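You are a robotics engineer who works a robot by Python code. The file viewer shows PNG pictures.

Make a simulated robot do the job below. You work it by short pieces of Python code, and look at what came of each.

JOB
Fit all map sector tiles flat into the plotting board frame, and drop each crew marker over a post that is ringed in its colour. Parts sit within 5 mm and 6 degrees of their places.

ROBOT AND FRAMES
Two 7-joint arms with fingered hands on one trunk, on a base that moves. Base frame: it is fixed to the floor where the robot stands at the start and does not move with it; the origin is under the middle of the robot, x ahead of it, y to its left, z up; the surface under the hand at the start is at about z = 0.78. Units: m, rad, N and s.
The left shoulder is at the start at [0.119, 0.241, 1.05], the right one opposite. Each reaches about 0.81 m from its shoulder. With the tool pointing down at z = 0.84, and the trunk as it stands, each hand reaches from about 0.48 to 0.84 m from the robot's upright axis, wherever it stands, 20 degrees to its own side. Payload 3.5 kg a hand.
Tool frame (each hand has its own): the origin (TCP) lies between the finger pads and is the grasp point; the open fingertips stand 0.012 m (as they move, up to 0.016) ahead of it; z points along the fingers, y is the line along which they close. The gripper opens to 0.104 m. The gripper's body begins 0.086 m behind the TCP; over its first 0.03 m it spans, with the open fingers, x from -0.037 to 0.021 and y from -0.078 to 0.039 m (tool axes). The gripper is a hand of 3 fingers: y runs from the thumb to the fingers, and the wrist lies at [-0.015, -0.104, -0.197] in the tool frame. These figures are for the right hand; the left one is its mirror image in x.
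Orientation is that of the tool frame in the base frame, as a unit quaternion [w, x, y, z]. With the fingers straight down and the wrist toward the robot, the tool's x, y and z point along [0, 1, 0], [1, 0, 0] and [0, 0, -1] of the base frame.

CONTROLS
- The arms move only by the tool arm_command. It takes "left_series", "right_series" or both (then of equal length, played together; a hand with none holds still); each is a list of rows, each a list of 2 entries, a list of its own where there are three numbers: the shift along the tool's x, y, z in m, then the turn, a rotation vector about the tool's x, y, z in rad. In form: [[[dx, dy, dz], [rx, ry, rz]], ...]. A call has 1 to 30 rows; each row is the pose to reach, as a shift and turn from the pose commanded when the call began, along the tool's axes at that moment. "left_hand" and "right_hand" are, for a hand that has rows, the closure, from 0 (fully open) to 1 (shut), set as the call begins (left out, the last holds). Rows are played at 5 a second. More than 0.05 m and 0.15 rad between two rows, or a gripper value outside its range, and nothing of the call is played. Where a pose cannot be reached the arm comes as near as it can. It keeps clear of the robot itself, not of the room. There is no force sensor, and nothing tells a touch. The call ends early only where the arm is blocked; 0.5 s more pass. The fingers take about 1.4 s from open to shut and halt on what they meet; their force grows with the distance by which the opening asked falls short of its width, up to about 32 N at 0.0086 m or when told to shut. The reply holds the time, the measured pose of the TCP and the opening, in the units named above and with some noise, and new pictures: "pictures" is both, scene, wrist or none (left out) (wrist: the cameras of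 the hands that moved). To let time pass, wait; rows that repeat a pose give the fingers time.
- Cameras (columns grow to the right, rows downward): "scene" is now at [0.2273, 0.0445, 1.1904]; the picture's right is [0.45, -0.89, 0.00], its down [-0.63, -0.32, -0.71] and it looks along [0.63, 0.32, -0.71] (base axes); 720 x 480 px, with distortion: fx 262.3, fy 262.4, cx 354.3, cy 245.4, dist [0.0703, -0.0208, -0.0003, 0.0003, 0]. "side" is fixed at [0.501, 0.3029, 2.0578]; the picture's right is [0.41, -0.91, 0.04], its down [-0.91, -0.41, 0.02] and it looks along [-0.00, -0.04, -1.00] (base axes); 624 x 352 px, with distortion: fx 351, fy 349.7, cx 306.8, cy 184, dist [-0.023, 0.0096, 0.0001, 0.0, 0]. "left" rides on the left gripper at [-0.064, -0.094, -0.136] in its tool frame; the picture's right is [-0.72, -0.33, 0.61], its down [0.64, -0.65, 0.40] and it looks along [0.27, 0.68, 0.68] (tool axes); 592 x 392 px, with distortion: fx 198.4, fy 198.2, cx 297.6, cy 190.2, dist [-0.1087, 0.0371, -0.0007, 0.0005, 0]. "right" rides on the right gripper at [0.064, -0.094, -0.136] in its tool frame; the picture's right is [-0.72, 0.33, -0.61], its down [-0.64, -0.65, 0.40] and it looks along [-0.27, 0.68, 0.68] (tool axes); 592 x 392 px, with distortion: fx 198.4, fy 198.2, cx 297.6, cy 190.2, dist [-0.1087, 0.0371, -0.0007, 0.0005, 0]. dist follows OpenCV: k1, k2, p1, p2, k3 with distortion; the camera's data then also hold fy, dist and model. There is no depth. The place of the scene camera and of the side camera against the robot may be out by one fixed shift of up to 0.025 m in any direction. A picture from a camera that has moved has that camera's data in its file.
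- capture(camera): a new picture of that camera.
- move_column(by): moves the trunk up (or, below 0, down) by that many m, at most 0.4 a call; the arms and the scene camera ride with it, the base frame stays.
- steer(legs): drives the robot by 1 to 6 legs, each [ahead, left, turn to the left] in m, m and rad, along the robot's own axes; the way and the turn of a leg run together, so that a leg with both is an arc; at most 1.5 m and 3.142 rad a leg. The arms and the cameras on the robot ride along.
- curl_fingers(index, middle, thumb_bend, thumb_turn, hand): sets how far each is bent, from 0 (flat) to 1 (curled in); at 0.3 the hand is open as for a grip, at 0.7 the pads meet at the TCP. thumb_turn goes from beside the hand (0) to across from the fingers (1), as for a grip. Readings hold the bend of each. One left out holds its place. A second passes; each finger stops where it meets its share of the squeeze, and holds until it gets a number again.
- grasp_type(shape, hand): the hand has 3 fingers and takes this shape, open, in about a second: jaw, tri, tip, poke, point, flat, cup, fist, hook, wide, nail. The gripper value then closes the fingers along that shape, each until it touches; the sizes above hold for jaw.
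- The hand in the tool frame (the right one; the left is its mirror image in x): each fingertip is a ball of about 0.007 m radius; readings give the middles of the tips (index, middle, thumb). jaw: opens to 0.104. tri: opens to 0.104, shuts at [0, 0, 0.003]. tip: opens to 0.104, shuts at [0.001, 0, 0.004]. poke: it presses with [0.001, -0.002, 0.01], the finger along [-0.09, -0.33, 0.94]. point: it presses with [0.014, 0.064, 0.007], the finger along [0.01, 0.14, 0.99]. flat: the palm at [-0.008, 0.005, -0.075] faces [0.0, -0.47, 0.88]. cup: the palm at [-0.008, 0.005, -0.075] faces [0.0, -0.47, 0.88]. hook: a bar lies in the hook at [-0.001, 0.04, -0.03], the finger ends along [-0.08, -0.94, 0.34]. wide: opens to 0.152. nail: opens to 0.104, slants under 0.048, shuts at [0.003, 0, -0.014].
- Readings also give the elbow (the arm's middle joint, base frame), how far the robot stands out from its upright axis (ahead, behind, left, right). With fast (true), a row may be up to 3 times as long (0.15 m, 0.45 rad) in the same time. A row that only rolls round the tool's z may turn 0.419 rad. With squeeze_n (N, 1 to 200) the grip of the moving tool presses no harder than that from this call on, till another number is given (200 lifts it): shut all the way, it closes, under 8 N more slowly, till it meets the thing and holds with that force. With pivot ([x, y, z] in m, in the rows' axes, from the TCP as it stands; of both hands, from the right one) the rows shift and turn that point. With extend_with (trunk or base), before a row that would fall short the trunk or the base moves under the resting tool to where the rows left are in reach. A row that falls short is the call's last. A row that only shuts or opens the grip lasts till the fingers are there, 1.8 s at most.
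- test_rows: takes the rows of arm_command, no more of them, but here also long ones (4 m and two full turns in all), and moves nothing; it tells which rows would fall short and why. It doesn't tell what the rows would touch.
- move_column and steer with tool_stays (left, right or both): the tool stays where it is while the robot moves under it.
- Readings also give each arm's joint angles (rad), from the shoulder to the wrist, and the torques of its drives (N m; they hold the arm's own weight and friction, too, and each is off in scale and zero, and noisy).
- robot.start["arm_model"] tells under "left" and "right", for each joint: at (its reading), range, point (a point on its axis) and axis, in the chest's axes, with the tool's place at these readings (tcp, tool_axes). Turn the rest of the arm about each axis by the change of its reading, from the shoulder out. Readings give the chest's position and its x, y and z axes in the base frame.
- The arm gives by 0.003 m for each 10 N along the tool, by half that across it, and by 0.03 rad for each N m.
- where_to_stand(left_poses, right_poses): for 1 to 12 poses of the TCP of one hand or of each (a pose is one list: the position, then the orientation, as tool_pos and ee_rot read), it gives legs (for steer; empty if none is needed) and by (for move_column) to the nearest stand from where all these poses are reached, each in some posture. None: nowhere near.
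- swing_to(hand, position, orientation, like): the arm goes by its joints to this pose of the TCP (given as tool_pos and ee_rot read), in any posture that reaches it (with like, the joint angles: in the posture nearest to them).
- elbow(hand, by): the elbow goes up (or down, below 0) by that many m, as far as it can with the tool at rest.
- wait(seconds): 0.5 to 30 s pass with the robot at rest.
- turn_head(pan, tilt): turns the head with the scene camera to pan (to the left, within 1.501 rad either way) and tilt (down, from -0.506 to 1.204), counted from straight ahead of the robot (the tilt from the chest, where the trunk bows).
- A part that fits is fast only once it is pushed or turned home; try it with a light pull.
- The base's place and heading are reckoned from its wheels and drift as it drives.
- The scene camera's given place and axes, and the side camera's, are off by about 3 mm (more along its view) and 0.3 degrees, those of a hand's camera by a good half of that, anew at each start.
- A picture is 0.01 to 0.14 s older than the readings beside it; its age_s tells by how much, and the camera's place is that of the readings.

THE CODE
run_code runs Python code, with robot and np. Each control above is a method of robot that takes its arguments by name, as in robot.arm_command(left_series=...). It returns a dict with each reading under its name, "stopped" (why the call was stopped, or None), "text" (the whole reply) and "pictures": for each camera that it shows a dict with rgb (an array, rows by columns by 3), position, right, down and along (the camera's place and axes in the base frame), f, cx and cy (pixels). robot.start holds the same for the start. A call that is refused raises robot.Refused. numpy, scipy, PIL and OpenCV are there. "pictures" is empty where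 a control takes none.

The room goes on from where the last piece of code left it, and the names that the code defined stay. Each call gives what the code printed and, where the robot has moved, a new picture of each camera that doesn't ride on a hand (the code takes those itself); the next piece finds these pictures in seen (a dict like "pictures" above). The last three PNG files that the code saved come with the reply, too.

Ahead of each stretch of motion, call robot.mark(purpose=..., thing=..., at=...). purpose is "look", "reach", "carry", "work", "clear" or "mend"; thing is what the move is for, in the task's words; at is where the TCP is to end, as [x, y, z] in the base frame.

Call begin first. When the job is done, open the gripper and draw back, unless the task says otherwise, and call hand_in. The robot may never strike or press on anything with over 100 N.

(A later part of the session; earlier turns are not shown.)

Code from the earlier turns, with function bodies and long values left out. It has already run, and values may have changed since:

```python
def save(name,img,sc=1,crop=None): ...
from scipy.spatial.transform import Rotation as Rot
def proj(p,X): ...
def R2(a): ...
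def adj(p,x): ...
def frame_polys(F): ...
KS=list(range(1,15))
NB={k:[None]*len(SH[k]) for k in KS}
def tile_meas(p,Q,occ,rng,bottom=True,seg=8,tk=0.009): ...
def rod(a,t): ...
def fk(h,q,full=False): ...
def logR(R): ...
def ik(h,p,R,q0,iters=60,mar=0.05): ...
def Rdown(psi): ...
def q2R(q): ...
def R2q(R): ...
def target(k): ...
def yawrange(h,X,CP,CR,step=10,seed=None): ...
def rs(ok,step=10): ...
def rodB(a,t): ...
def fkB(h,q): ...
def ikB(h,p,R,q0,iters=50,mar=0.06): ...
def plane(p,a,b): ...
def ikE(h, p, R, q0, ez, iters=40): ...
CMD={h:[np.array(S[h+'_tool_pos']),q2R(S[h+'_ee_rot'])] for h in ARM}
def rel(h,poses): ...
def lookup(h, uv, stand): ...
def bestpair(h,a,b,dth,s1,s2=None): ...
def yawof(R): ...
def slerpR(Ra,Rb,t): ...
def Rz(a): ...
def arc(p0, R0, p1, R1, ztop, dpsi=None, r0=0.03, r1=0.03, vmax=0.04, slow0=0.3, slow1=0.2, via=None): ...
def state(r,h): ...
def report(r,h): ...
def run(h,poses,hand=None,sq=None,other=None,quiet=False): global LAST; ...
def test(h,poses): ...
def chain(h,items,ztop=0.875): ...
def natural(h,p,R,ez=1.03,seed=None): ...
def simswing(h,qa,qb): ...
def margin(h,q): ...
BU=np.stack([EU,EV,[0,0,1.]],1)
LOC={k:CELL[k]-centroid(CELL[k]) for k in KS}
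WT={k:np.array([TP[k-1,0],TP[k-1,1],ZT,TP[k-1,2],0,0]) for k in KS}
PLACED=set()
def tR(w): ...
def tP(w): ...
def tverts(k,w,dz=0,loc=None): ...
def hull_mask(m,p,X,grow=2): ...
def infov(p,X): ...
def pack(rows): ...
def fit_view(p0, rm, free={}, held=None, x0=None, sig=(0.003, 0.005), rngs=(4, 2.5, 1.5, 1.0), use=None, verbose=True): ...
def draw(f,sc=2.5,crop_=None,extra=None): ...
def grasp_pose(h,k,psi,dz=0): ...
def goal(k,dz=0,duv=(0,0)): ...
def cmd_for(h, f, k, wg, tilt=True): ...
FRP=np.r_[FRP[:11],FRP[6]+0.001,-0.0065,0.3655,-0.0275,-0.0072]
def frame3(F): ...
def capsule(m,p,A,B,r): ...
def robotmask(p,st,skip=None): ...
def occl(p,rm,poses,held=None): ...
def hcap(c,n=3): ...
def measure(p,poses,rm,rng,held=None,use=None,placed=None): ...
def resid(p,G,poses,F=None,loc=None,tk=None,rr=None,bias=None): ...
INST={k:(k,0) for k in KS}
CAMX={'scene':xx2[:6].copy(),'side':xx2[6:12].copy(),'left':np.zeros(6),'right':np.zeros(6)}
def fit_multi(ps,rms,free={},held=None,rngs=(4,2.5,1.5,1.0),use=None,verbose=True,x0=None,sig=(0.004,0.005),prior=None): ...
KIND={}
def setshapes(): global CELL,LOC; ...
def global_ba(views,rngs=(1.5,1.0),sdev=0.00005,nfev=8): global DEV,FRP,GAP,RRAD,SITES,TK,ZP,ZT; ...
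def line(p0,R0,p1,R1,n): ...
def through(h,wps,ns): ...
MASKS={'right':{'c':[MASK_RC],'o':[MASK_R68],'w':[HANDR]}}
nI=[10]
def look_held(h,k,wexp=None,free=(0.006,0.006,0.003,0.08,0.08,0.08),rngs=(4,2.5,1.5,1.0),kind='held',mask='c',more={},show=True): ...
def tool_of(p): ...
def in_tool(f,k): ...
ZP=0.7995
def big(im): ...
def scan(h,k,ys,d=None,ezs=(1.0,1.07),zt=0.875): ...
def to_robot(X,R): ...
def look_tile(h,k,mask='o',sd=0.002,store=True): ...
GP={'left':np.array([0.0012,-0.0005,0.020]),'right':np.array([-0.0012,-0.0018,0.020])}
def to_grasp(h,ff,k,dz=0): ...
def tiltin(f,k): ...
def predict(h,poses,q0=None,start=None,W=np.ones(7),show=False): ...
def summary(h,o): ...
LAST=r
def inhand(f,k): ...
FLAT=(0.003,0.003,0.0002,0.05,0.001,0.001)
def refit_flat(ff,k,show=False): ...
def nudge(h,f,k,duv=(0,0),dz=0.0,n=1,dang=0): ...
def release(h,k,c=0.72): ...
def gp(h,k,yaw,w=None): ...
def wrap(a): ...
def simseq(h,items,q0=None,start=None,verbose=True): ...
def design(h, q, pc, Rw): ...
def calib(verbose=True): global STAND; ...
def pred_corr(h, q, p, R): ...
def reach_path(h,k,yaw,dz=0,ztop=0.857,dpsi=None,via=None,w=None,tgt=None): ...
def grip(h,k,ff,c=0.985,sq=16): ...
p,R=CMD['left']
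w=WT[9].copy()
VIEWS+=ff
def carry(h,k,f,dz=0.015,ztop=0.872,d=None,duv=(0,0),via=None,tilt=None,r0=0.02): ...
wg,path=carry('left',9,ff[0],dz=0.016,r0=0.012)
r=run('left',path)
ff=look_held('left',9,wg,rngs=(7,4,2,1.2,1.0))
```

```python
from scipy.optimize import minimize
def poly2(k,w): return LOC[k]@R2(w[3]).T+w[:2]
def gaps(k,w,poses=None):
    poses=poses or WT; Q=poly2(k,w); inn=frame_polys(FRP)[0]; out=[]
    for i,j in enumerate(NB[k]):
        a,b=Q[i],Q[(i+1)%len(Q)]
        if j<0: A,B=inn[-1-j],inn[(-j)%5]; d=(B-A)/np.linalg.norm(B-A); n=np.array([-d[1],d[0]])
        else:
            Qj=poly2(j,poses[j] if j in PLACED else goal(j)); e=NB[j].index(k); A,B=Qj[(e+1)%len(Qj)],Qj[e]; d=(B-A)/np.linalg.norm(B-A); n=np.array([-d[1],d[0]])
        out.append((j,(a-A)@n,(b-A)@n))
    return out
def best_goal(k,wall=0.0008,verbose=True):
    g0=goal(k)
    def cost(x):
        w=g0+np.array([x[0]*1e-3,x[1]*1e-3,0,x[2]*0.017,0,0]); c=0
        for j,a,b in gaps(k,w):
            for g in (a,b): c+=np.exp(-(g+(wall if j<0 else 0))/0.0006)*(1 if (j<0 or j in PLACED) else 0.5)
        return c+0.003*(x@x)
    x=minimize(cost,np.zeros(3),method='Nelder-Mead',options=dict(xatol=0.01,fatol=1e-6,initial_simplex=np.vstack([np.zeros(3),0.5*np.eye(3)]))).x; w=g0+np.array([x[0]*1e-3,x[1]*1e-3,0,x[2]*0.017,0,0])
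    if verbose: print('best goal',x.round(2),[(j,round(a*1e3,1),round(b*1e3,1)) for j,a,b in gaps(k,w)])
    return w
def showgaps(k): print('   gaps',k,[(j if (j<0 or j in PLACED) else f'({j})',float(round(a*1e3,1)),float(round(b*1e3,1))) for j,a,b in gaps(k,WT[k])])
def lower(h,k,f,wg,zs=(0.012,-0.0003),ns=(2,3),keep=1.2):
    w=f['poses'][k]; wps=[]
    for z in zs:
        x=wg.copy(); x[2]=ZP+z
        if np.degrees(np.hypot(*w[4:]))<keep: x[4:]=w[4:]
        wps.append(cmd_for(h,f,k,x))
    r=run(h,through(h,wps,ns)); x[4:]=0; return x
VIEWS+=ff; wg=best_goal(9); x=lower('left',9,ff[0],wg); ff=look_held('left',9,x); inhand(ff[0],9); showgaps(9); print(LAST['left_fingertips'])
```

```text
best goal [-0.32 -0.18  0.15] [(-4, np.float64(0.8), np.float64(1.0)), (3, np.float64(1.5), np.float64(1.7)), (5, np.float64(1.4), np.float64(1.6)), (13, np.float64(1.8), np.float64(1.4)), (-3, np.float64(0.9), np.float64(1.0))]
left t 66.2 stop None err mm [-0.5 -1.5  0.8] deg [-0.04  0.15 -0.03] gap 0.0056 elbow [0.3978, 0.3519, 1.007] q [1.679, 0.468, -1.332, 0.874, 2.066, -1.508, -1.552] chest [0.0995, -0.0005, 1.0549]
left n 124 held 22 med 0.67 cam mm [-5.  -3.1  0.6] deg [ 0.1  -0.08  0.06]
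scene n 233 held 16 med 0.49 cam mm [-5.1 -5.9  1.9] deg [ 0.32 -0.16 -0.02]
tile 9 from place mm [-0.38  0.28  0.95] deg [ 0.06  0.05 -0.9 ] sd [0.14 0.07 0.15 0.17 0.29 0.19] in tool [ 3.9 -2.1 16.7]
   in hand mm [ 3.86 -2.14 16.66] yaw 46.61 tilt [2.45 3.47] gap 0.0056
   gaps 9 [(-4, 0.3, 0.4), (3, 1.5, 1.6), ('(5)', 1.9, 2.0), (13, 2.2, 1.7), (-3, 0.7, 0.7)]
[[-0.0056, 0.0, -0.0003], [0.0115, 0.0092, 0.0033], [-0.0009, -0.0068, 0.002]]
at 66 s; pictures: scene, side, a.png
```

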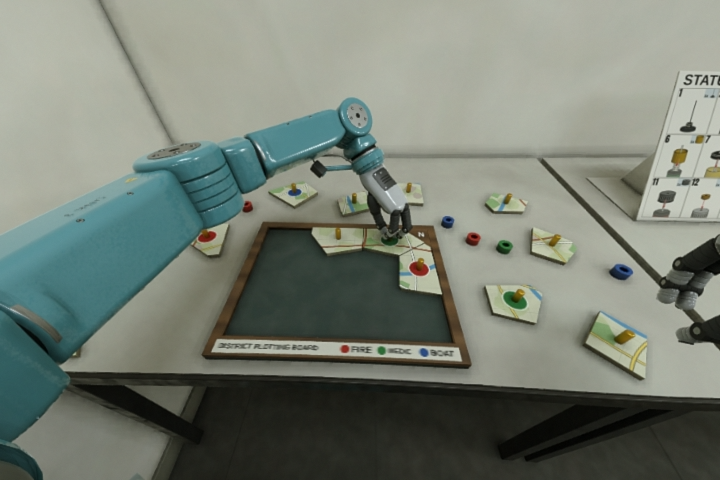

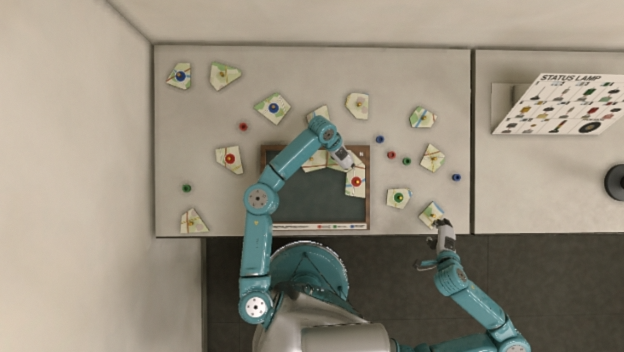

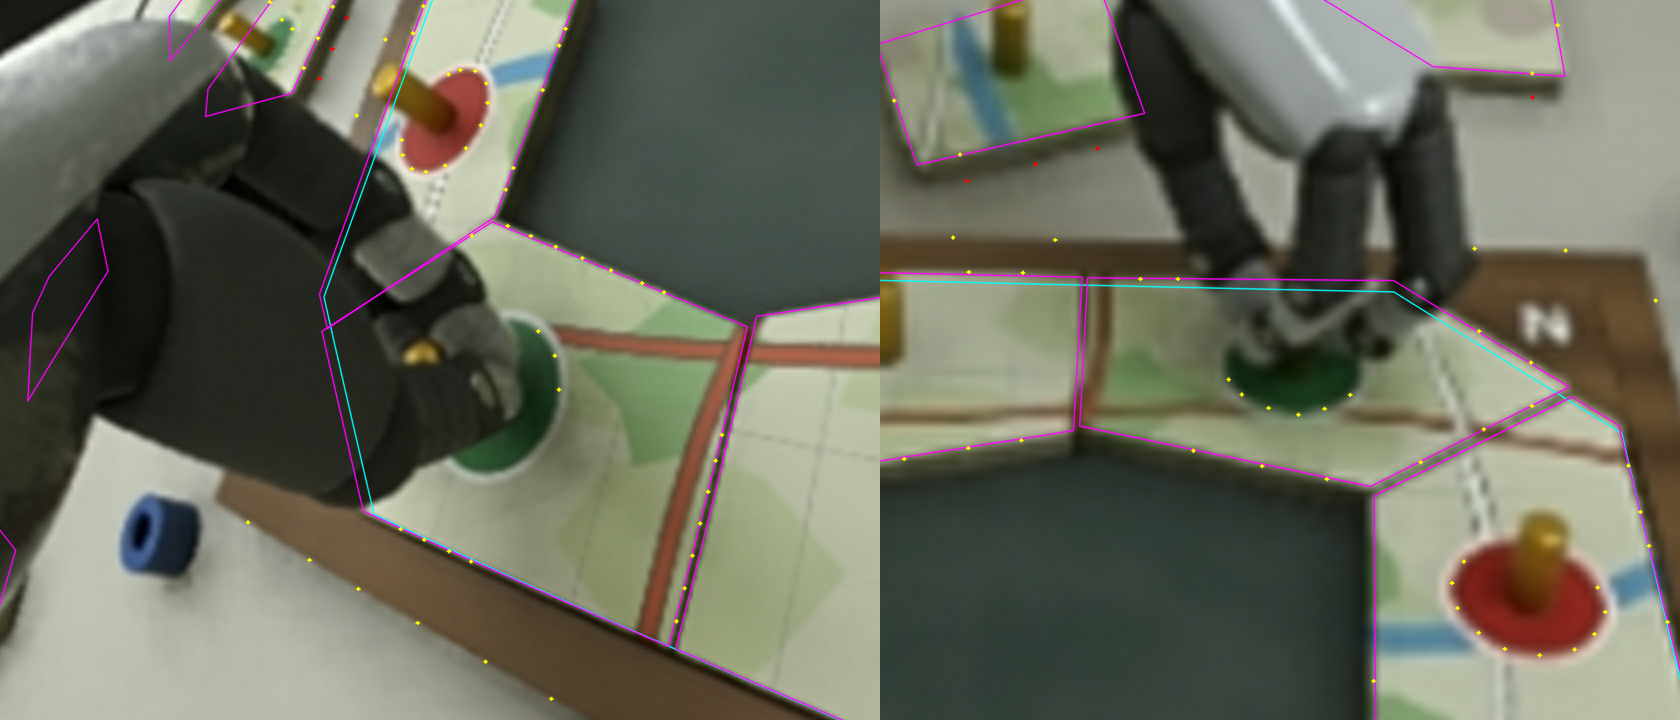

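```python
VIEWS+=ff
NBFREE=(0.0006,0.0006,0.00005,0.008,0.0001,0.0001)
def release(h,k,c=0.72):
    robot.mark(purpose='clear',thing=f'map sector tile {k}',at=[float(x) for x in CMD[h][0]+[0,0,0.04]])
    run(h,[tuple(CMD[h])],hand=c,quiet=True); PLACED.add(k); w=WT[k].copy(); w[2]=ZP; w[4:]=0
    nb=[j for j in NB[k] if j in PLACED]; old={j:WT[j].copy() for j in nb}
    ff=look_held(h,k,w,kind='placed',mask='o',free=FLAT,more={j:list(NBFREE) for j in nb})
    for j in nb:
        d=WT[j]-old[j]; print('   neighbour',j,'seen moved',(d[:2]*1000).round(2),round(np.degrees(d[3]),2))
        if np.linalg.norm(d[:2])>0.0005 or abs(d[3])>0.007:
            nI[0]+=1; INST[j]=(j,nI[0]); KIND[INST[j]]='placed'
            for f in ff: f['inst'][j]=INST[j]
    showgaps(k); VIEWS.extend(ff); return ff
ff=release('left',9)
```

```text
left n 115 held 24 med 0.56 cam mm [-4.7 -3.9  0.8] deg [ 0.1  -0.05  0.12]
scene n 229 held 11 med 0.43 cam mm [-5.3 -5.7  2. ] deg [ 0.3  -0.16 -0.04]
tile 9 from place mm [-0.44  0.2   0.22] deg [-0.21 -0.   -0.01] sd [0.15 0.07 0.15 0.12 0.06 0.06] in tool [ 3.8 -1.8 16.3]
   neighbour 3 seen moved [-0.07 -0.17] 0.06
   neighbour 13 seen moved [-0.17 -0.12] -0.08
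   gaps 9 [(-4, 0.6, 0.2), (3, 1.7, 1.4), ('(5)', 2.0, 1.7), (13, 2.2, 1.5), (-3, 1.0, 0.8)]
at 68 s; pictures: scene, side, a.png
```

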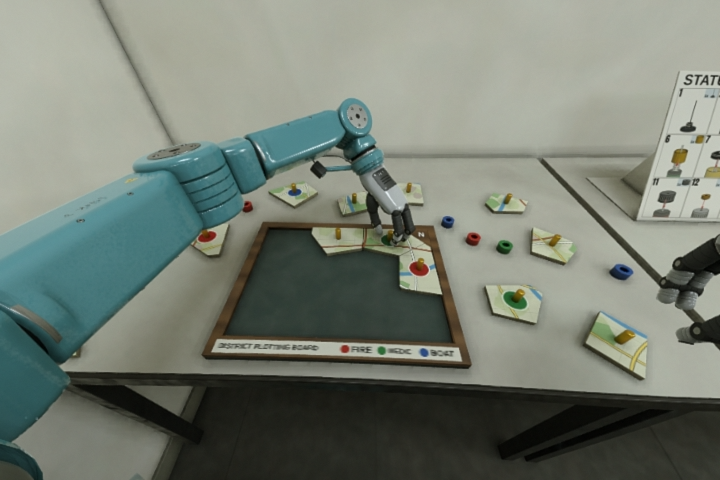

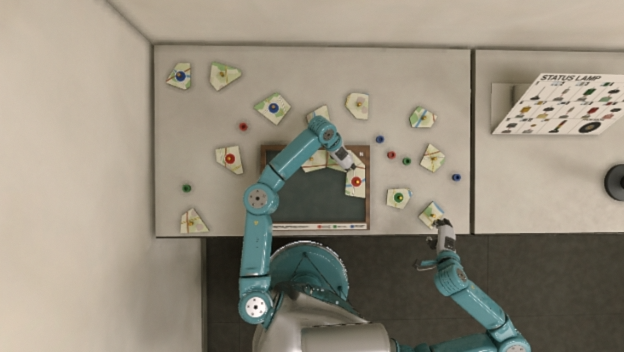

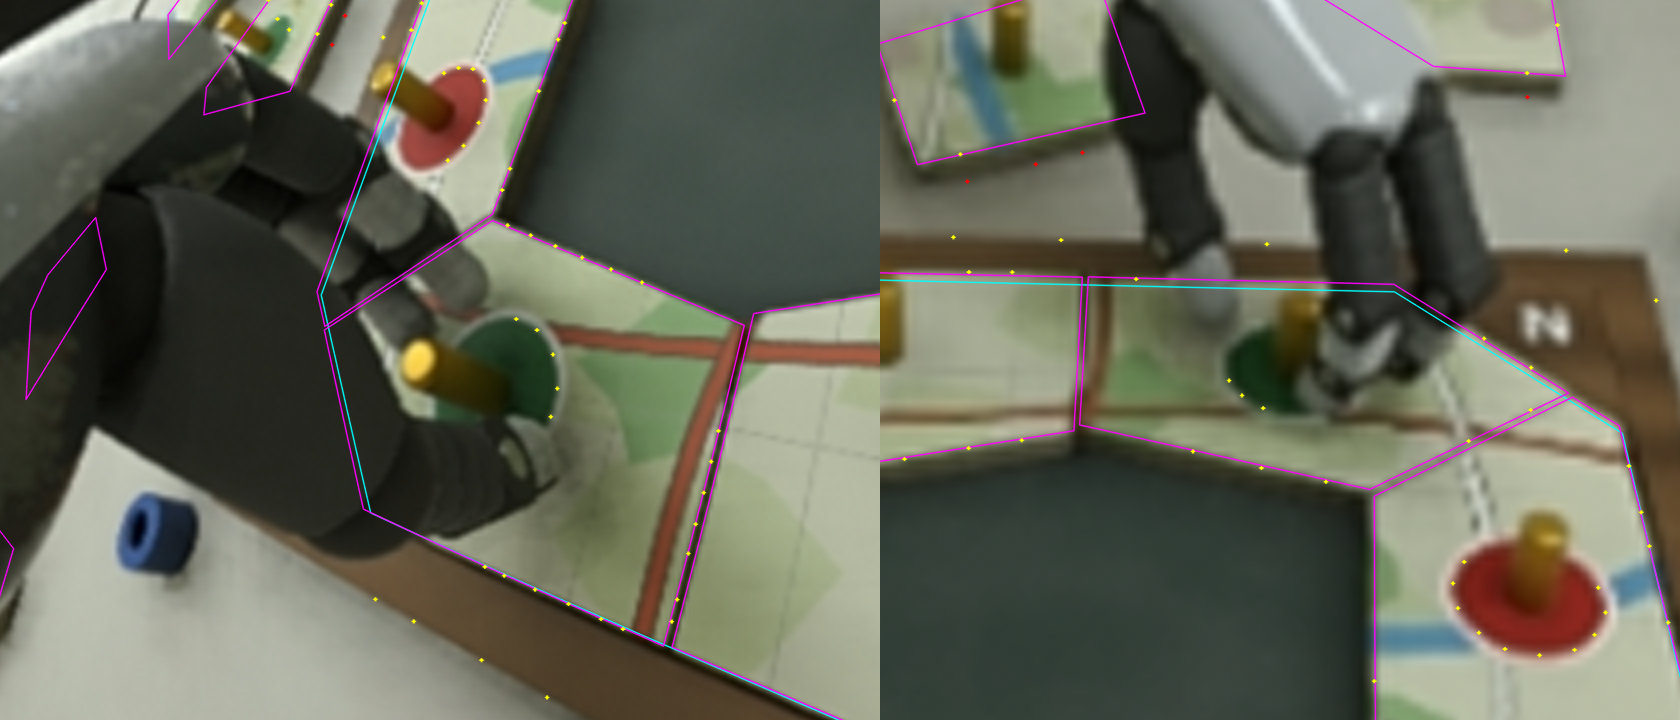

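```python
def pick(h,k,yaw,name,dpsi=None,via=None,ztop=0.86,other=None):
    calib(False); path=reach_path(h,k,yaw,ztop=ztop,dpsi=None if dpsi is None else np.radians(dpsi),via=via); tt=test(h,path); assert tt.startswith('every'),tt
    robot.mark(purpose='reach',thing=f'map sector tile {k} ({name})',at=[float(x) for x in path[-1][0]])
    run(h,path,hand=0.72,other=other); ff=look_tile(h,k,'o'); e=in_tool(ff[0],k)[0]-GP[h]; assert np.abs(e).max()<0.006,e
    return grip(h,k,ff)
def bring(h,k,ff,**kw):
    wg,path=carry(h,k,ff[0],**kw); robot.mark(purpose='carry',thing=f'map sector tile {k}',at=[float(x) for x in path[-1][0]-[0,0,wg[2]-ZP]])
    r=run(h,path); print(r[h+'_fingertips']); g=look_held(h,k,wg,rngs=(7,5,3,2,1.2,1.0)); inhand(g[0],k); VIEWS.extend(g); return g
GP['left']=np.array([0.0012,-0.0010,0.0175])
ff=pick('left',8,-45,'red ring, north-west corner')
```

```text
reach 8 15 corr [-1.6 -2.4  0. ] margin 0.48 (j6 row 1/15) q4min 0.88 |q6|min 1.07 q2max 1.63 elbow z 1.015..1.050 u -0.44..-0.16 wrist u -0.39 qend [ 1.52  1.62 -1.4   1.47  2.19 -1.07 -1.13]
left t 71.1 stop None err mm [ 1.   0.8 -1.3] deg [ 0.09 -0.21 -0.18] gap 0.0279 elbow [0.1342, 0.5431, 1.0537] q [1.426, 1.616, -1.321, 1.47, 2.197, -1.056, -1.143] chest [0.1001, 0.0008, 1.0579]
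left n 101 held 0 med 0.64 cam mm [-0.1  0.1  0.7] deg [-0.09  0.1  -0.22]
scene n 327 held 0 med 0.53 cam mm [-5.3 -5.7  1.9] deg [ 0.3  -0.17 -0.03]
tile update mm [-0.3  0. ] -0.11 post in tool [-0.3 -1.2 17.7] tool - cmd [-0.6 -1.1  0.2]
left t 73.1 stop None err mm [-0.   1.8 -0.1] deg [-0.12 -0.3  -0.23] gap 0.0042 elbow [0.1338, 0.5448, 1.0547] q [1.424, 1.62, -1.323, 1.475, 2.197, -1.054, -1.143] chest [0.1001, 0.0008, 1.0579]
[[-0.006, 0.0075, 0.0033], [0.0109, 0.0088, 0.0044], [-0.0011, -0.0081, 0.002]]
left n 88 held 31 med 0.6 cam mm [-1.1 -0.7 -0.1] deg [-0.02  0.02 -0.13]
scene n 329 held 14 med 0.53 cam mm [-5.3 -5.7  1.9] deg [ 0.3  -0.17 -0.03]
tile 8 from place mm [-170.39    6.13   -7.49] deg [-79.69  -0.1   -0.33] sd [0.14 0.18 0.15 0.12 0.17 0.21] in tool [ 1.7 -1.  16.5]
   moved [-0.6  0.8  0.8] [ 0.74 -0.1  -0.33]
   in hand mm [ 1.66 -1.03 16.46] yaw -170.0 tilt [ 0.34 -0.16] gap 0.0042
at 73 s; pictures: scene, side, a.png
```

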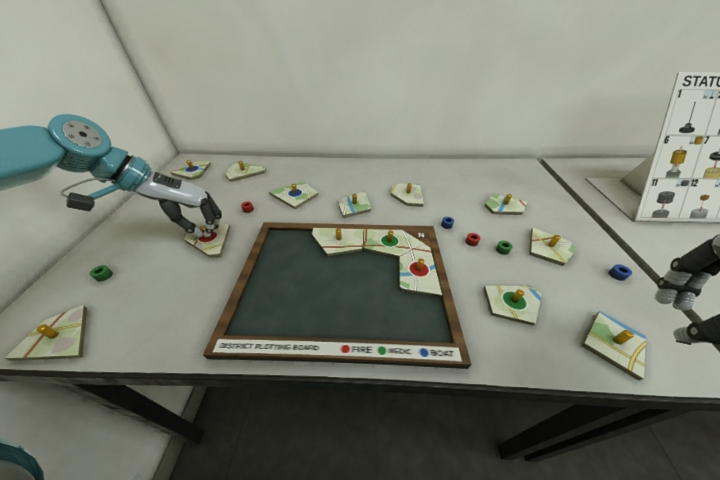

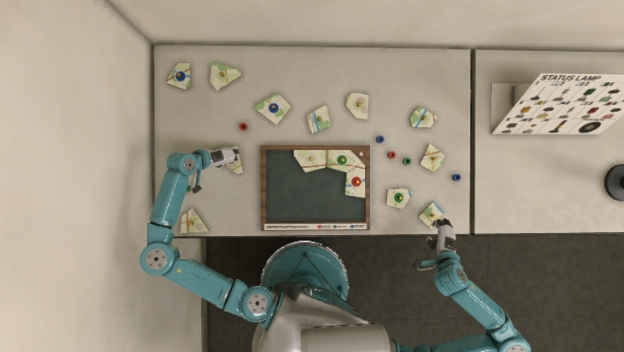

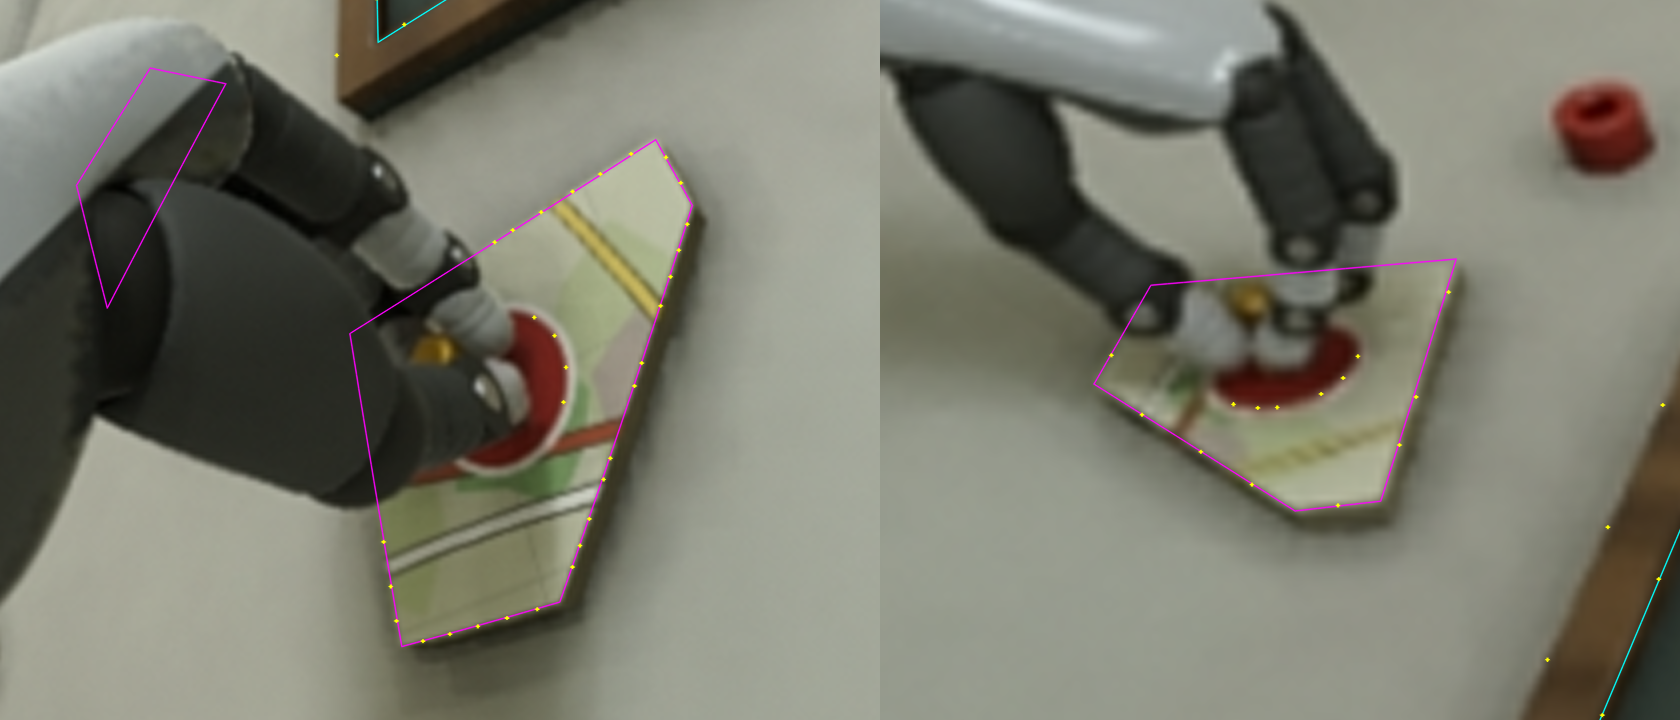

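```python
ff=bring('left',8,ff,ztop=0.85,tilt=(1.5,2.0),r0=0.014)
```

```text
carry 8 15 corr [-1.1  1.5  0.1] margin 0.33 (j4 row 11/15) q4min 1.49 |q6|min 0.84 q2max 1.70 elbow z 1.009..1.009 u -0.45..-0.37 wrist u -0.39 qend [ 1.45  1.22 -1.2   2.16  0.77 -1.61  1.47]
left t 76.5 stop None err mm [0.4 0.4 0.4] deg [ 0.19  0.07 -0.1 ] gap 0.0047 elbow [0.2421, 0.5136, 1.0137] q [1.489, 1.222, -1.257, 2.159, 0.771, -1.597, 1.482] chest [0.0993, 0.001, 1.0573]
[[-0.0057, 0.0059, 0.0038], [0.0109, 0.0088, 0.0044], [-0.0011, -0.0081, 0.002]]
left n 174 held 22 med 0.62 cam mm [-1.1  3.1  0.5] deg [-0.12  0.06 -0.09]
scene n 287 held 15 med 0.58 cam mm [-5.3 -5.8  1.9] deg [ 0.3  -0.18 -0.03]
tile 8 from place mm [ 0.4  -0.06 13.86] deg [ 1.87  2.55 11.15] sd [0.27 0.14 0.31 0.21 0.5  0.45] in tool [-0.7 -1.9 17.6]
   in hand mm [-0.69 -1.92 17.64] yaw -171.85 tilt [-8.77 -2.47] gap 0.0047
at 77 s; pictures: scene, side, a.png
```

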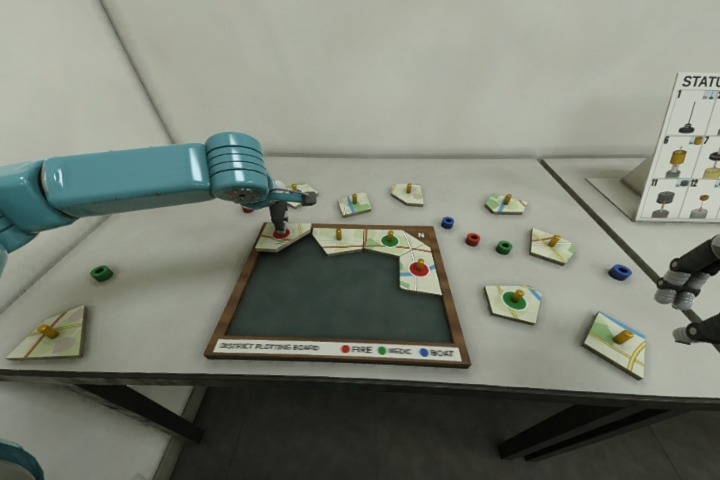

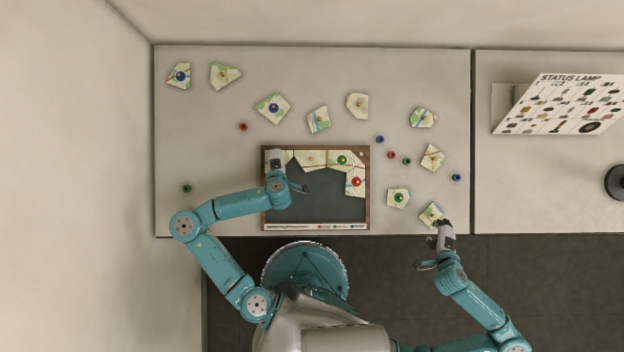

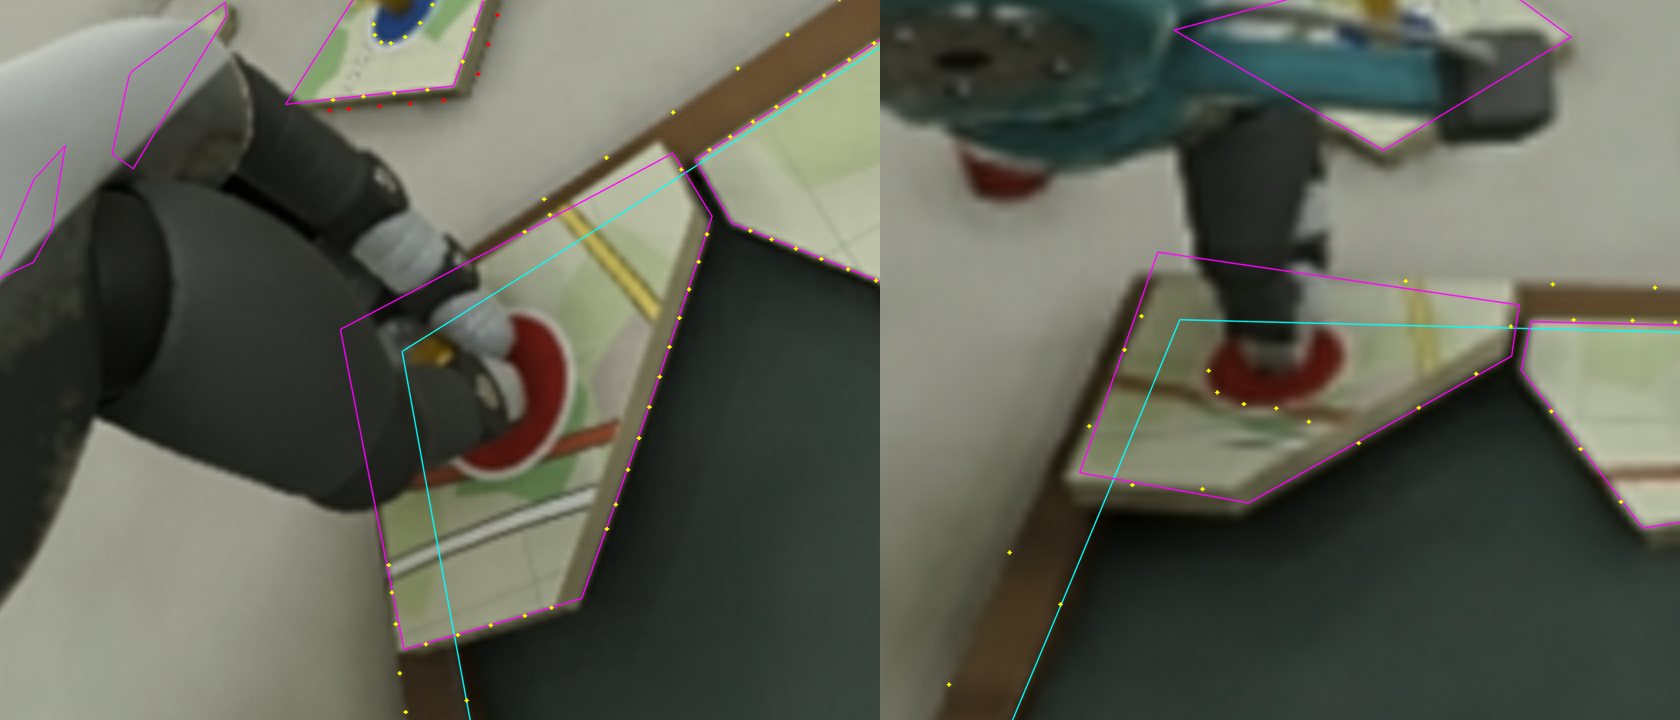

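```python
del VIEWS[-2:]
def w_from(P,R):
    Ru=BU.T@R; n=Ru[:,2]; a=np.cross([0,0,1.],n); s=np.linalg.norm(a); rv=a/s*np.arcsin(s) if s>1e-9 else np.zeros(3)
    Rr=Rot.from_rotvec(rv).as_matrix().T@Ru; return np.r_[BU.T@P,np.arctan2(Rr[1,0],Rr[0,0]),rv[:2]]
INH={}
def look_carried(h,k,inh,pics=None,tilts=((1.5,2.0),),yaws=(0,),show=True):
    # camera first from the fixed things, then the tile from its pose in the hand
    v,vs=pics or (hcap(h),hcap('scene')); t,Rin=inh
    pw,Rw=tool_of(adj(v,CAMX[h])); WT[k]=w_from(pw+Rw@t,Rw@Rin)
    f0=fit_multi([v],[MASKS[h]['c']],held=k,use=[j for j in KS if j!=k],rngs=(6,4,2,1.2),verbose=False)[0]; pw,Rw=tool_of(f0['p'])
    nI[0]+=1; INST[k]=(k,nI[0]); KIND[INST[k]]='held'; best=None
    for tl in tilts:
        for y in yaws:
            R_=Rin
            if tl is not None: n=np.array([np.radians(tl[0]),np.radians(tl[1]),-1.]); n/=np.linalg.norm(n); R_=Rot.from_rotvec(np.cross(Rin[:,2],n)).as_matrix()@Rin
            t_=t+(Rin[:,2]-R_[:,2])*0.014; WT[k]=w_from(pw+Rw@t_,Rw@R_@Rz(np.radians(y)))
            g=fit_multi([v,vs],[MASKS[h]['c'],None],free={k:[0.003,0.003,0.0015,0.06,0.05,0.05]},held=k,rngs=(2.5,2,1.5,1.0),x0=[f0['x'],None],verbose=False)
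            sc=0
            for f in g:
                G={key:val for key,val in f['G'].items() if key[0]==k}; r=resid(f['p'],G,f['poses']); sc+=np.exp(-r*r/8).sum()
            if best is None or sc>best[0]: best=(sc,g)
            if len(tilts)*len(yaws)>1: print('   start',tl,y,'score',round(sc,1),np.degrees(g[0]['poses'][k][3:]).round(1))
    g=best[1]; WT[k]=g[0]['poses'][k]; CAMX[h]=g[0]['x'].copy(); CAMX['scene']=g[1]['x'].copy(); d=WT[k]-goal(k); d[3]=wrap(d[3])
    print('tile',k,'score',round(best[0],1),'of',[sum(r[0]==k for r in f['rows']) for f in g],'from place mm',(d[:3]*1000).round(2),'deg',np.degrees(d[3:]).round(2),'sd',(g[0]['sd'][:6]*[1e3,1e3,1e3,57,57,57]).round(2)); inhand(g[0],k)
    c=proj(g[1]['p'],tP(WT[k])).astype(int); a=draw(g[0],4,(190,140,410,320)); b=draw(g[1],8,(max(0,c[0]-50),max(0,c[1]-45),max(0,c[0]-50)+100,max(0,c[1]-45)+90))
    save('a.png',np.hstack([a,b]) if a.shape[0]==b.shape[0] else a); return g
inh=in_tool(VIEWS[-2],8)[:2]; print(inh[0])
ff=look_carried('left',8,inh,pics=(ff[0]['p0'],ff[1]['p0']),tilts=((0,0),(3,4)),yaws=(-3,0,3))
```

```text
[ 0.0017 -0.001   0.0165]
   start (0, 0) -3 score 41.1 [-0.3 -1.7 -0.9]
   start (0, 0) 0 score 41.1 [-0.3 -1.7 -0.9]
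   start (0, 0) 3 score 41.1 [-0.3 -1.7 -0.9]
   start (3, 4) -3 score 41.1 [-0.3 -1.7 -0.9]
   start (3, 4) 0 score 41.1 [-0.3 -1.7 -0.9]
   start (3, 4) 3 score 41.1 [-0.3 -1.7 -0.9]
tile 8 score 41.1 of [27, 18] from place mm [-1.55 -0.86 15.36] deg [-0.38 -1.7  -0.88] sd [0.13 0.12 0.16 0.2  0.21 0.23]
   in hand mm [ 1.41 -2.32 16.2 ] yaw -169.69 tilt [2.28 3.83] gap 0.0047
at 77 s; pictures: a.png
```

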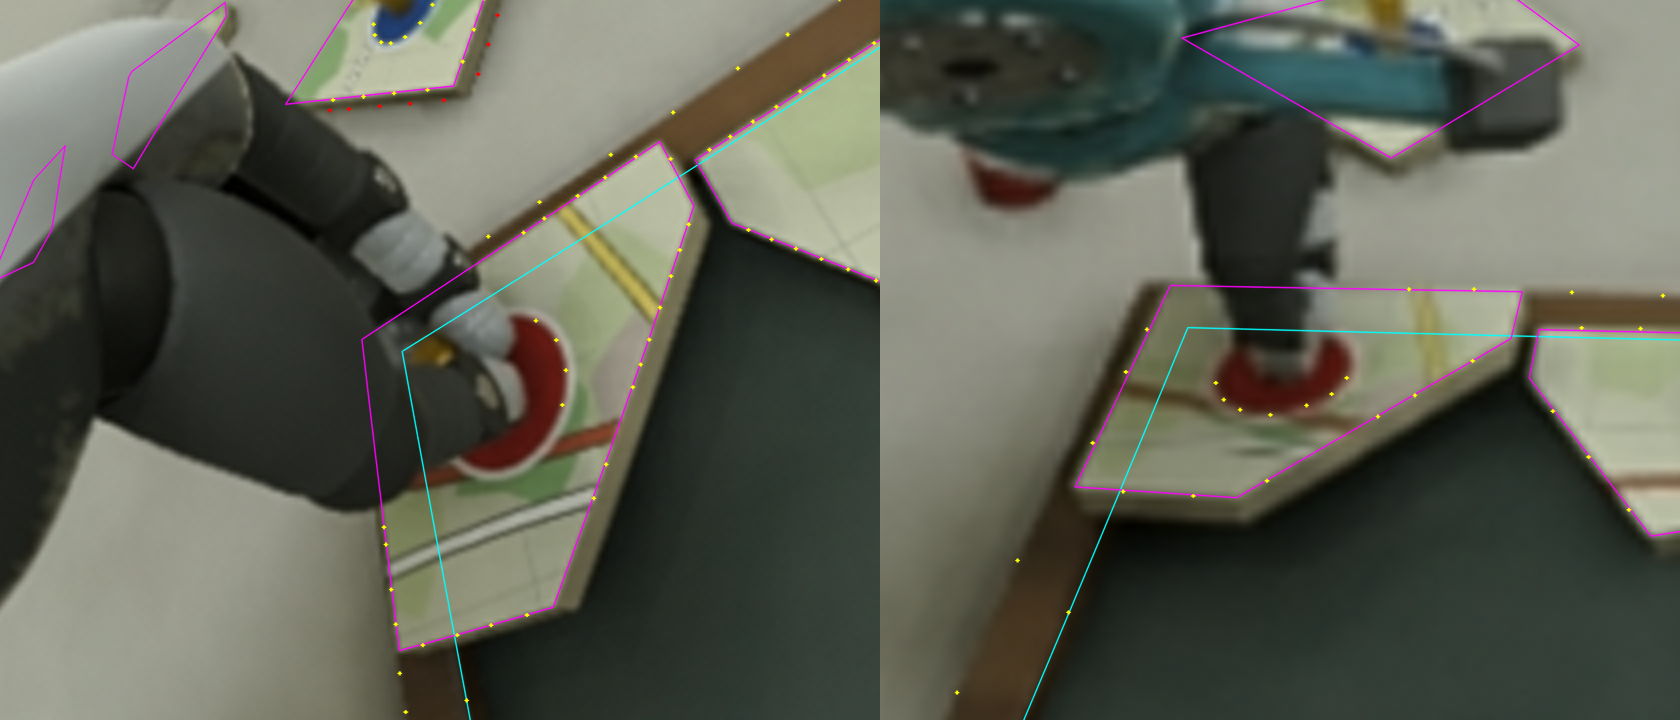

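```python
VIEWS+=ff
def seat(h,k,ff,wg=None,**kw):
    wg=best_goal(k) if wg is None else wg; lower(h,k,ff[0],wg,**kw)
    g=look_carried(h,k,in_tool(ff[0],k)[:2],tilts=(None,)); showgaps(k); VIEWS.extend(g); return g
ff=seat('left',8,ff)
```

```text
best goal [-0.02 -0.24  0.11] [(11, np.float64(1.6), np.float64(1.7)), (3, np.float64(1.6), np.float64(1.6)), (-4, np.float64(0.8), np.float64(1.0)), (-5, np.float64(0.6), np.float64(0.7)), (6, np.float64(1.5), np.float64(1.5))]
left t 78.0 stop None err mm [ 1.   0.1 -0.6] deg [ 0.1   0.25 -0.18] gap 0.0049 elbow [0.243, 0.5129, 1.0119] q [1.515, 1.213, -1.34, 2.175, 0.71, -1.59, 1.538] chest [0.1014, -0.0011, 1.0546]
tile 8 score 37.5 of [27, 16] from place mm [-0.02 -0.79  0.93] deg [0.25 0.33 2.09] sd [0.11 0.1  0.14 0.19 0.23 0.23]
   in hand mm [ 1.87 -2.43 15.91] yaw -169.83 tilt [0.32 3.14] gap 0.0049
   gaps 8 [('(11)', 1.1, 1.5), (3, 1.6, 1.7), (-4, 1.2, 1.6), (-5, 0.5, 0.8), ('(6)', 0.8, 1.0)]
at 78 s; pictures: scene, side, a.png
```

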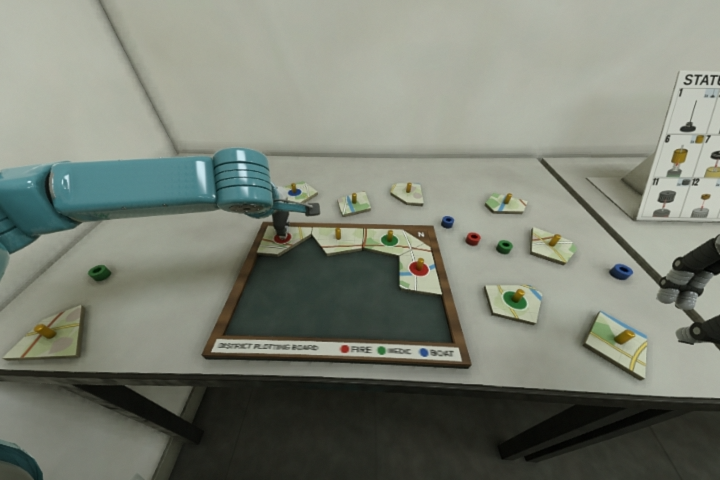

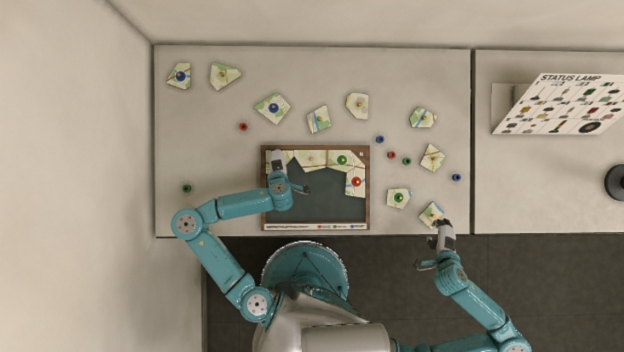

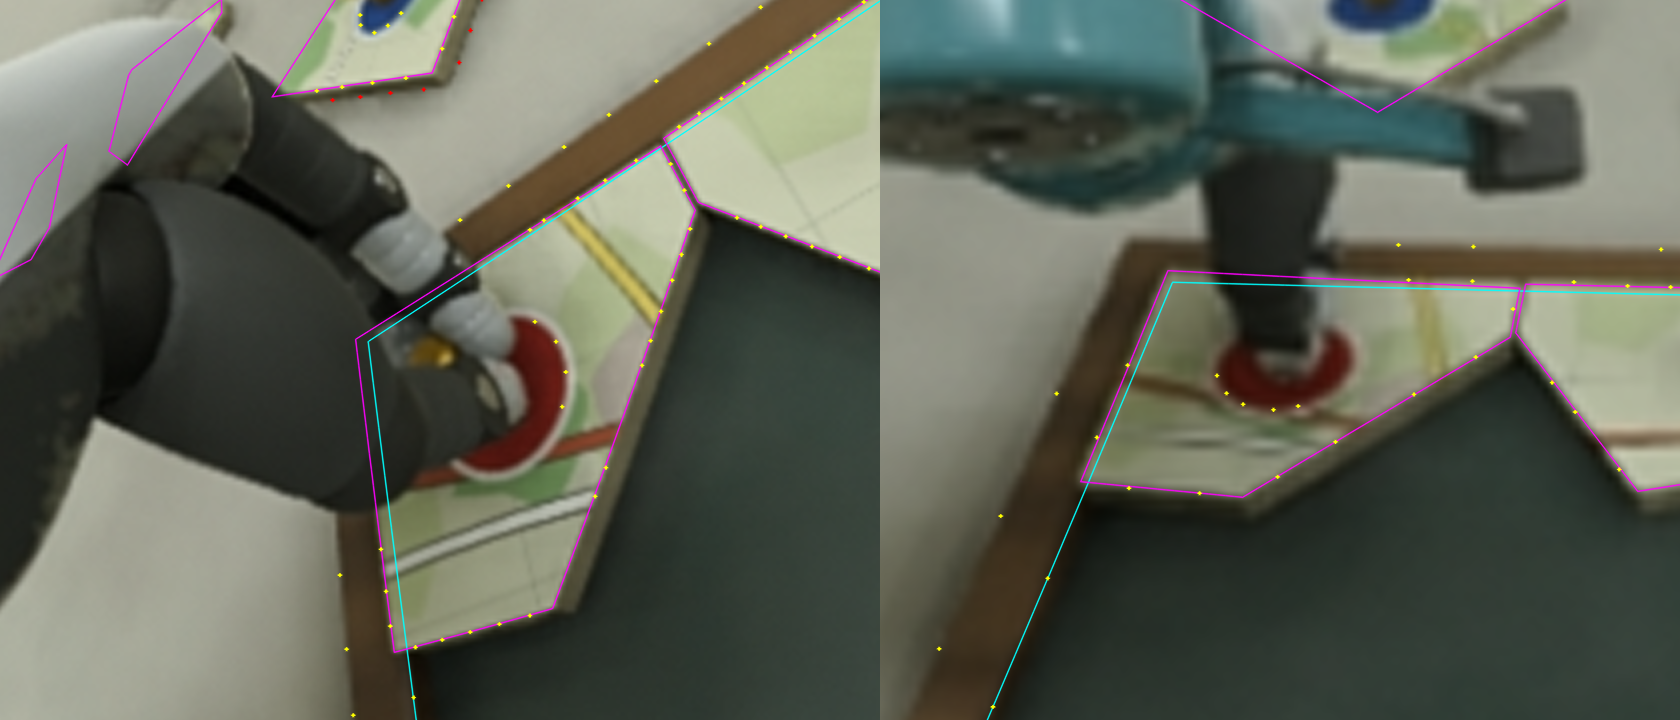

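```python
def trim(h,k,ff,duv=(0,0),dz=0.0,wg=None,dang=0):
    f=ff[0]; w=f['poses'][k]; g=goal(k,0,duv) if wg is None else wg.copy(); g[2]=w[2]+dz; g[4:]=w[4:]; g[3]+=dang
    run(h,through(h,[cmd_for(h,f,k,g)],[1])); g=look_carried(h,k,in_tool(f,k)[:2],tilts=(None,)); showgaps(k); VIEWS.extend(g); return g
ff=trim('left',8,ff,(0.0002,0.0004),-0.0008)
```

```text
left t 78.4 stop None err mm [-1.5  1.2  0.3] deg [ 0.1  -0.02  0.16] gap 0.0049 elbow [0.243, 0.5129, 1.0119] q [1.511, 1.215, -1.34, 2.171, 0.709, -1.585, 1.538] chest [0.1011, -0.0011, 1.0547]
tile 8 score 42.8 of [29, 18] from place mm [-0.18 -0.25 -0.23] deg [0.18 0.31 1.02] sd [0.09 0.09 0.13 0.18 0.2  0.19]
   in hand mm [ 1.72 -2.55 15.89] yaw -169.8 tilt [1.24 3.33] gap 0.0049
   gaps 8 [('(11)', 1.6, 1.9), (3, 1.8, 1.8), (-4, 0.7, 1.0), (-5, 0.4, 0.6), ('(6)', 1.4, 1.5)]
at 78 s; pictures: scene, side, a.png
```

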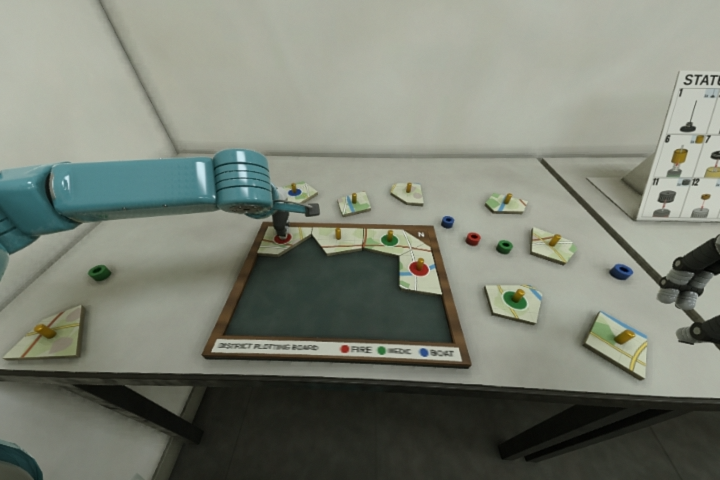

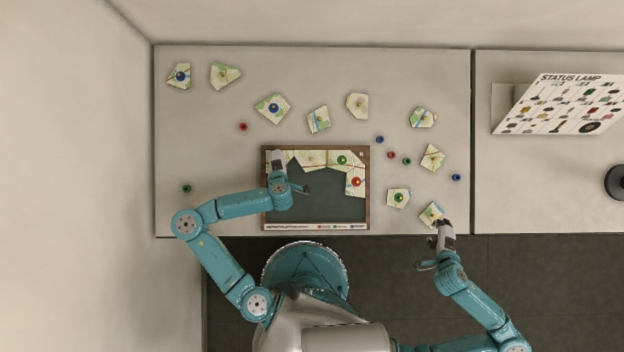

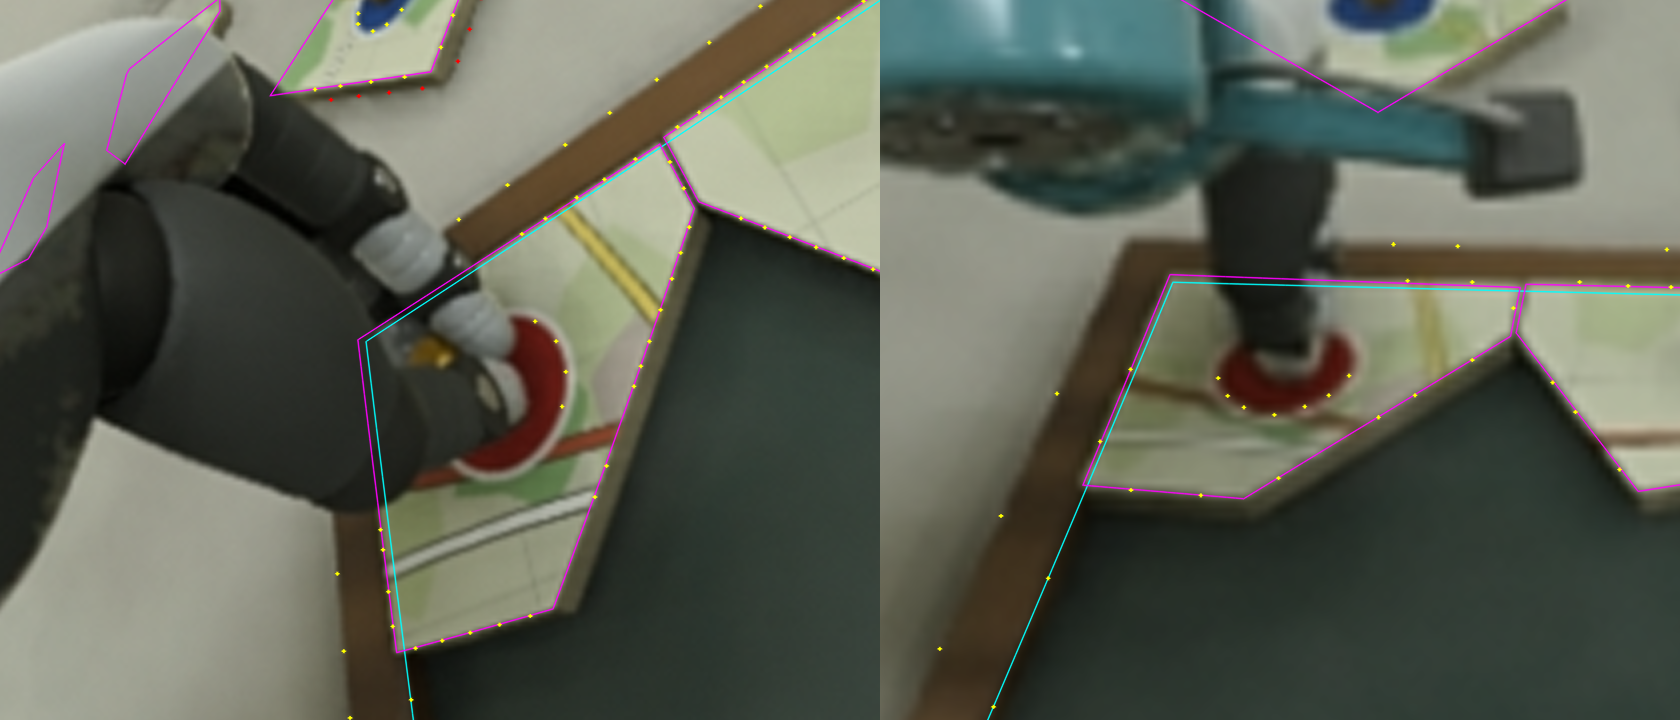

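```python
ff=release('left',8)
rem=[k for k in KS if k not in PLACED]; DTH={k:wrap(FRP[2]-WT[k][3]) for k in KS}
SB=[(u,v,np.radians(hd)) for u in np.arange(-0.25,0.01,0.025) for v in (0.04,0.06,0.08,0.10,0.12) for hd in (-15,-10,-5,0,5,10,15)]
res=[]
for s_ in SB:
    sc={k:bestpair('left',WT[k][:2],target(k),DTH[k],s_) for k in (1,2,4,5)}; sc.update({k:bestpair('right',WT[k][:2],target(k),DTH[k],s_) for k in (11,12,14)})
    res.append((min(sc[k][0] for k in (1,2,4,5,12,14))-0.5*max(0,s_[1]-0.08)+0.05*sc[11][0],s_,sc))
res.sort(key=lambda x:-x[0])
for a,s_,sc in res[:8]: print(round(a,2),np.round([s_[0],s_[1],np.degrees(s_[2])],3),{k:(round(float(v[0]),2),int(v[1]) if v[1] is not None else None) for k,v in sc.items()})
```

```text
left n 178 held 25 med 0.5 cam mm [-1.9  2.5  1.4] deg [-0.08  0.09 -0.12]
scene n 285 held 10 med 0.51 cam mm [-5.3 -5.7  1.9] deg [ 0.3  -0.16 -0.03]
tile 8 from place mm [ 0.21 -0.16  0.03] deg [-0.4   0.01  0.04] sd [0.13 0.12 0.15 0.11 0.06 0.07] in tool [ 1.6 -3.5 14.7]
   neighbour 3 seen moved [0.24 0.22] -0.1
   gaps 8 [('(11)', 1.8, 1.1), (3, 1.5, 1.4), (-4, 1.2, 0.5), (-5, 1.1, 0.5), ('(6)', 1.9, 1.6)]
0.38 [-0.175  0.08  -5.   ] {1: (0.38, 60), 2: (0.4, 20), 4: (0.4, -60), 5: (0.4, -60), 11: (0.04, 0), 12: (0.4, -20), 14: (0.4, 30)}
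0.38 [-0.15  0.08 -5.  ] {1: (0.38, 60), 2: (0.4, 20), 4: (0.4, -70), 5: (0.4, -60), 11: (0.03, 10), 12: (0.4, -20), 14: (0.38, 40)}
0.38 [-0.15  0.08  0.  ] {1: (0.37, 60), 2: (0.4, 20), 4: (0.38, -60), 5: (0.4, -60), 11: (0.24, 20), 12: (0.38, -10), 14: (0.4, 30)}
0.38 [-0.15  0.1  -5.  ] {1: (0.38, 60), 2: (0.4, 20), 4: (0.4, -70), 5: (0.4, -70), 11: (0.17, 30), 12: (0.38, -10), 14: (0.38, 40)}
0.36 [-0.2   0.08 -5.  ] {1: (0.38, 60), 2: (0.4, 20), 4: (0.39, -60), 5: (0.4, -50), 11: (-0.29, -10), 12: (0.38, -20), 14: (0.4, 30)}
0.35 [-0.175  0.1   -5.   ] {1: (0.38, 60), 2: (0.4, 20), 4: (0.4, -70), 5: (0.4, -70), 11: (0.12, 10), 12: (0.36, -10), 14: (0.38, 40)}
0.35 [-0.125  0.1    0.   ] {1: (0.38, 60), 2: (0.4, 20), 4: (0.4, -70), 5: (0.4, -70), 11: (0.31, 40), 12: (0.35, -10), 14: (0.39, 30)}
0.35 [ -0.175   0.1   -10.   ] {1: (0.36, 70), 2: (0.4, 20), 4: (0.4, -70), 5: (0.4, -70), 11: (-0.03, 10), 12: (0.39, -20), 14: (0.37, 40)}
at 80 s; pictures: scene, side, a.png
```

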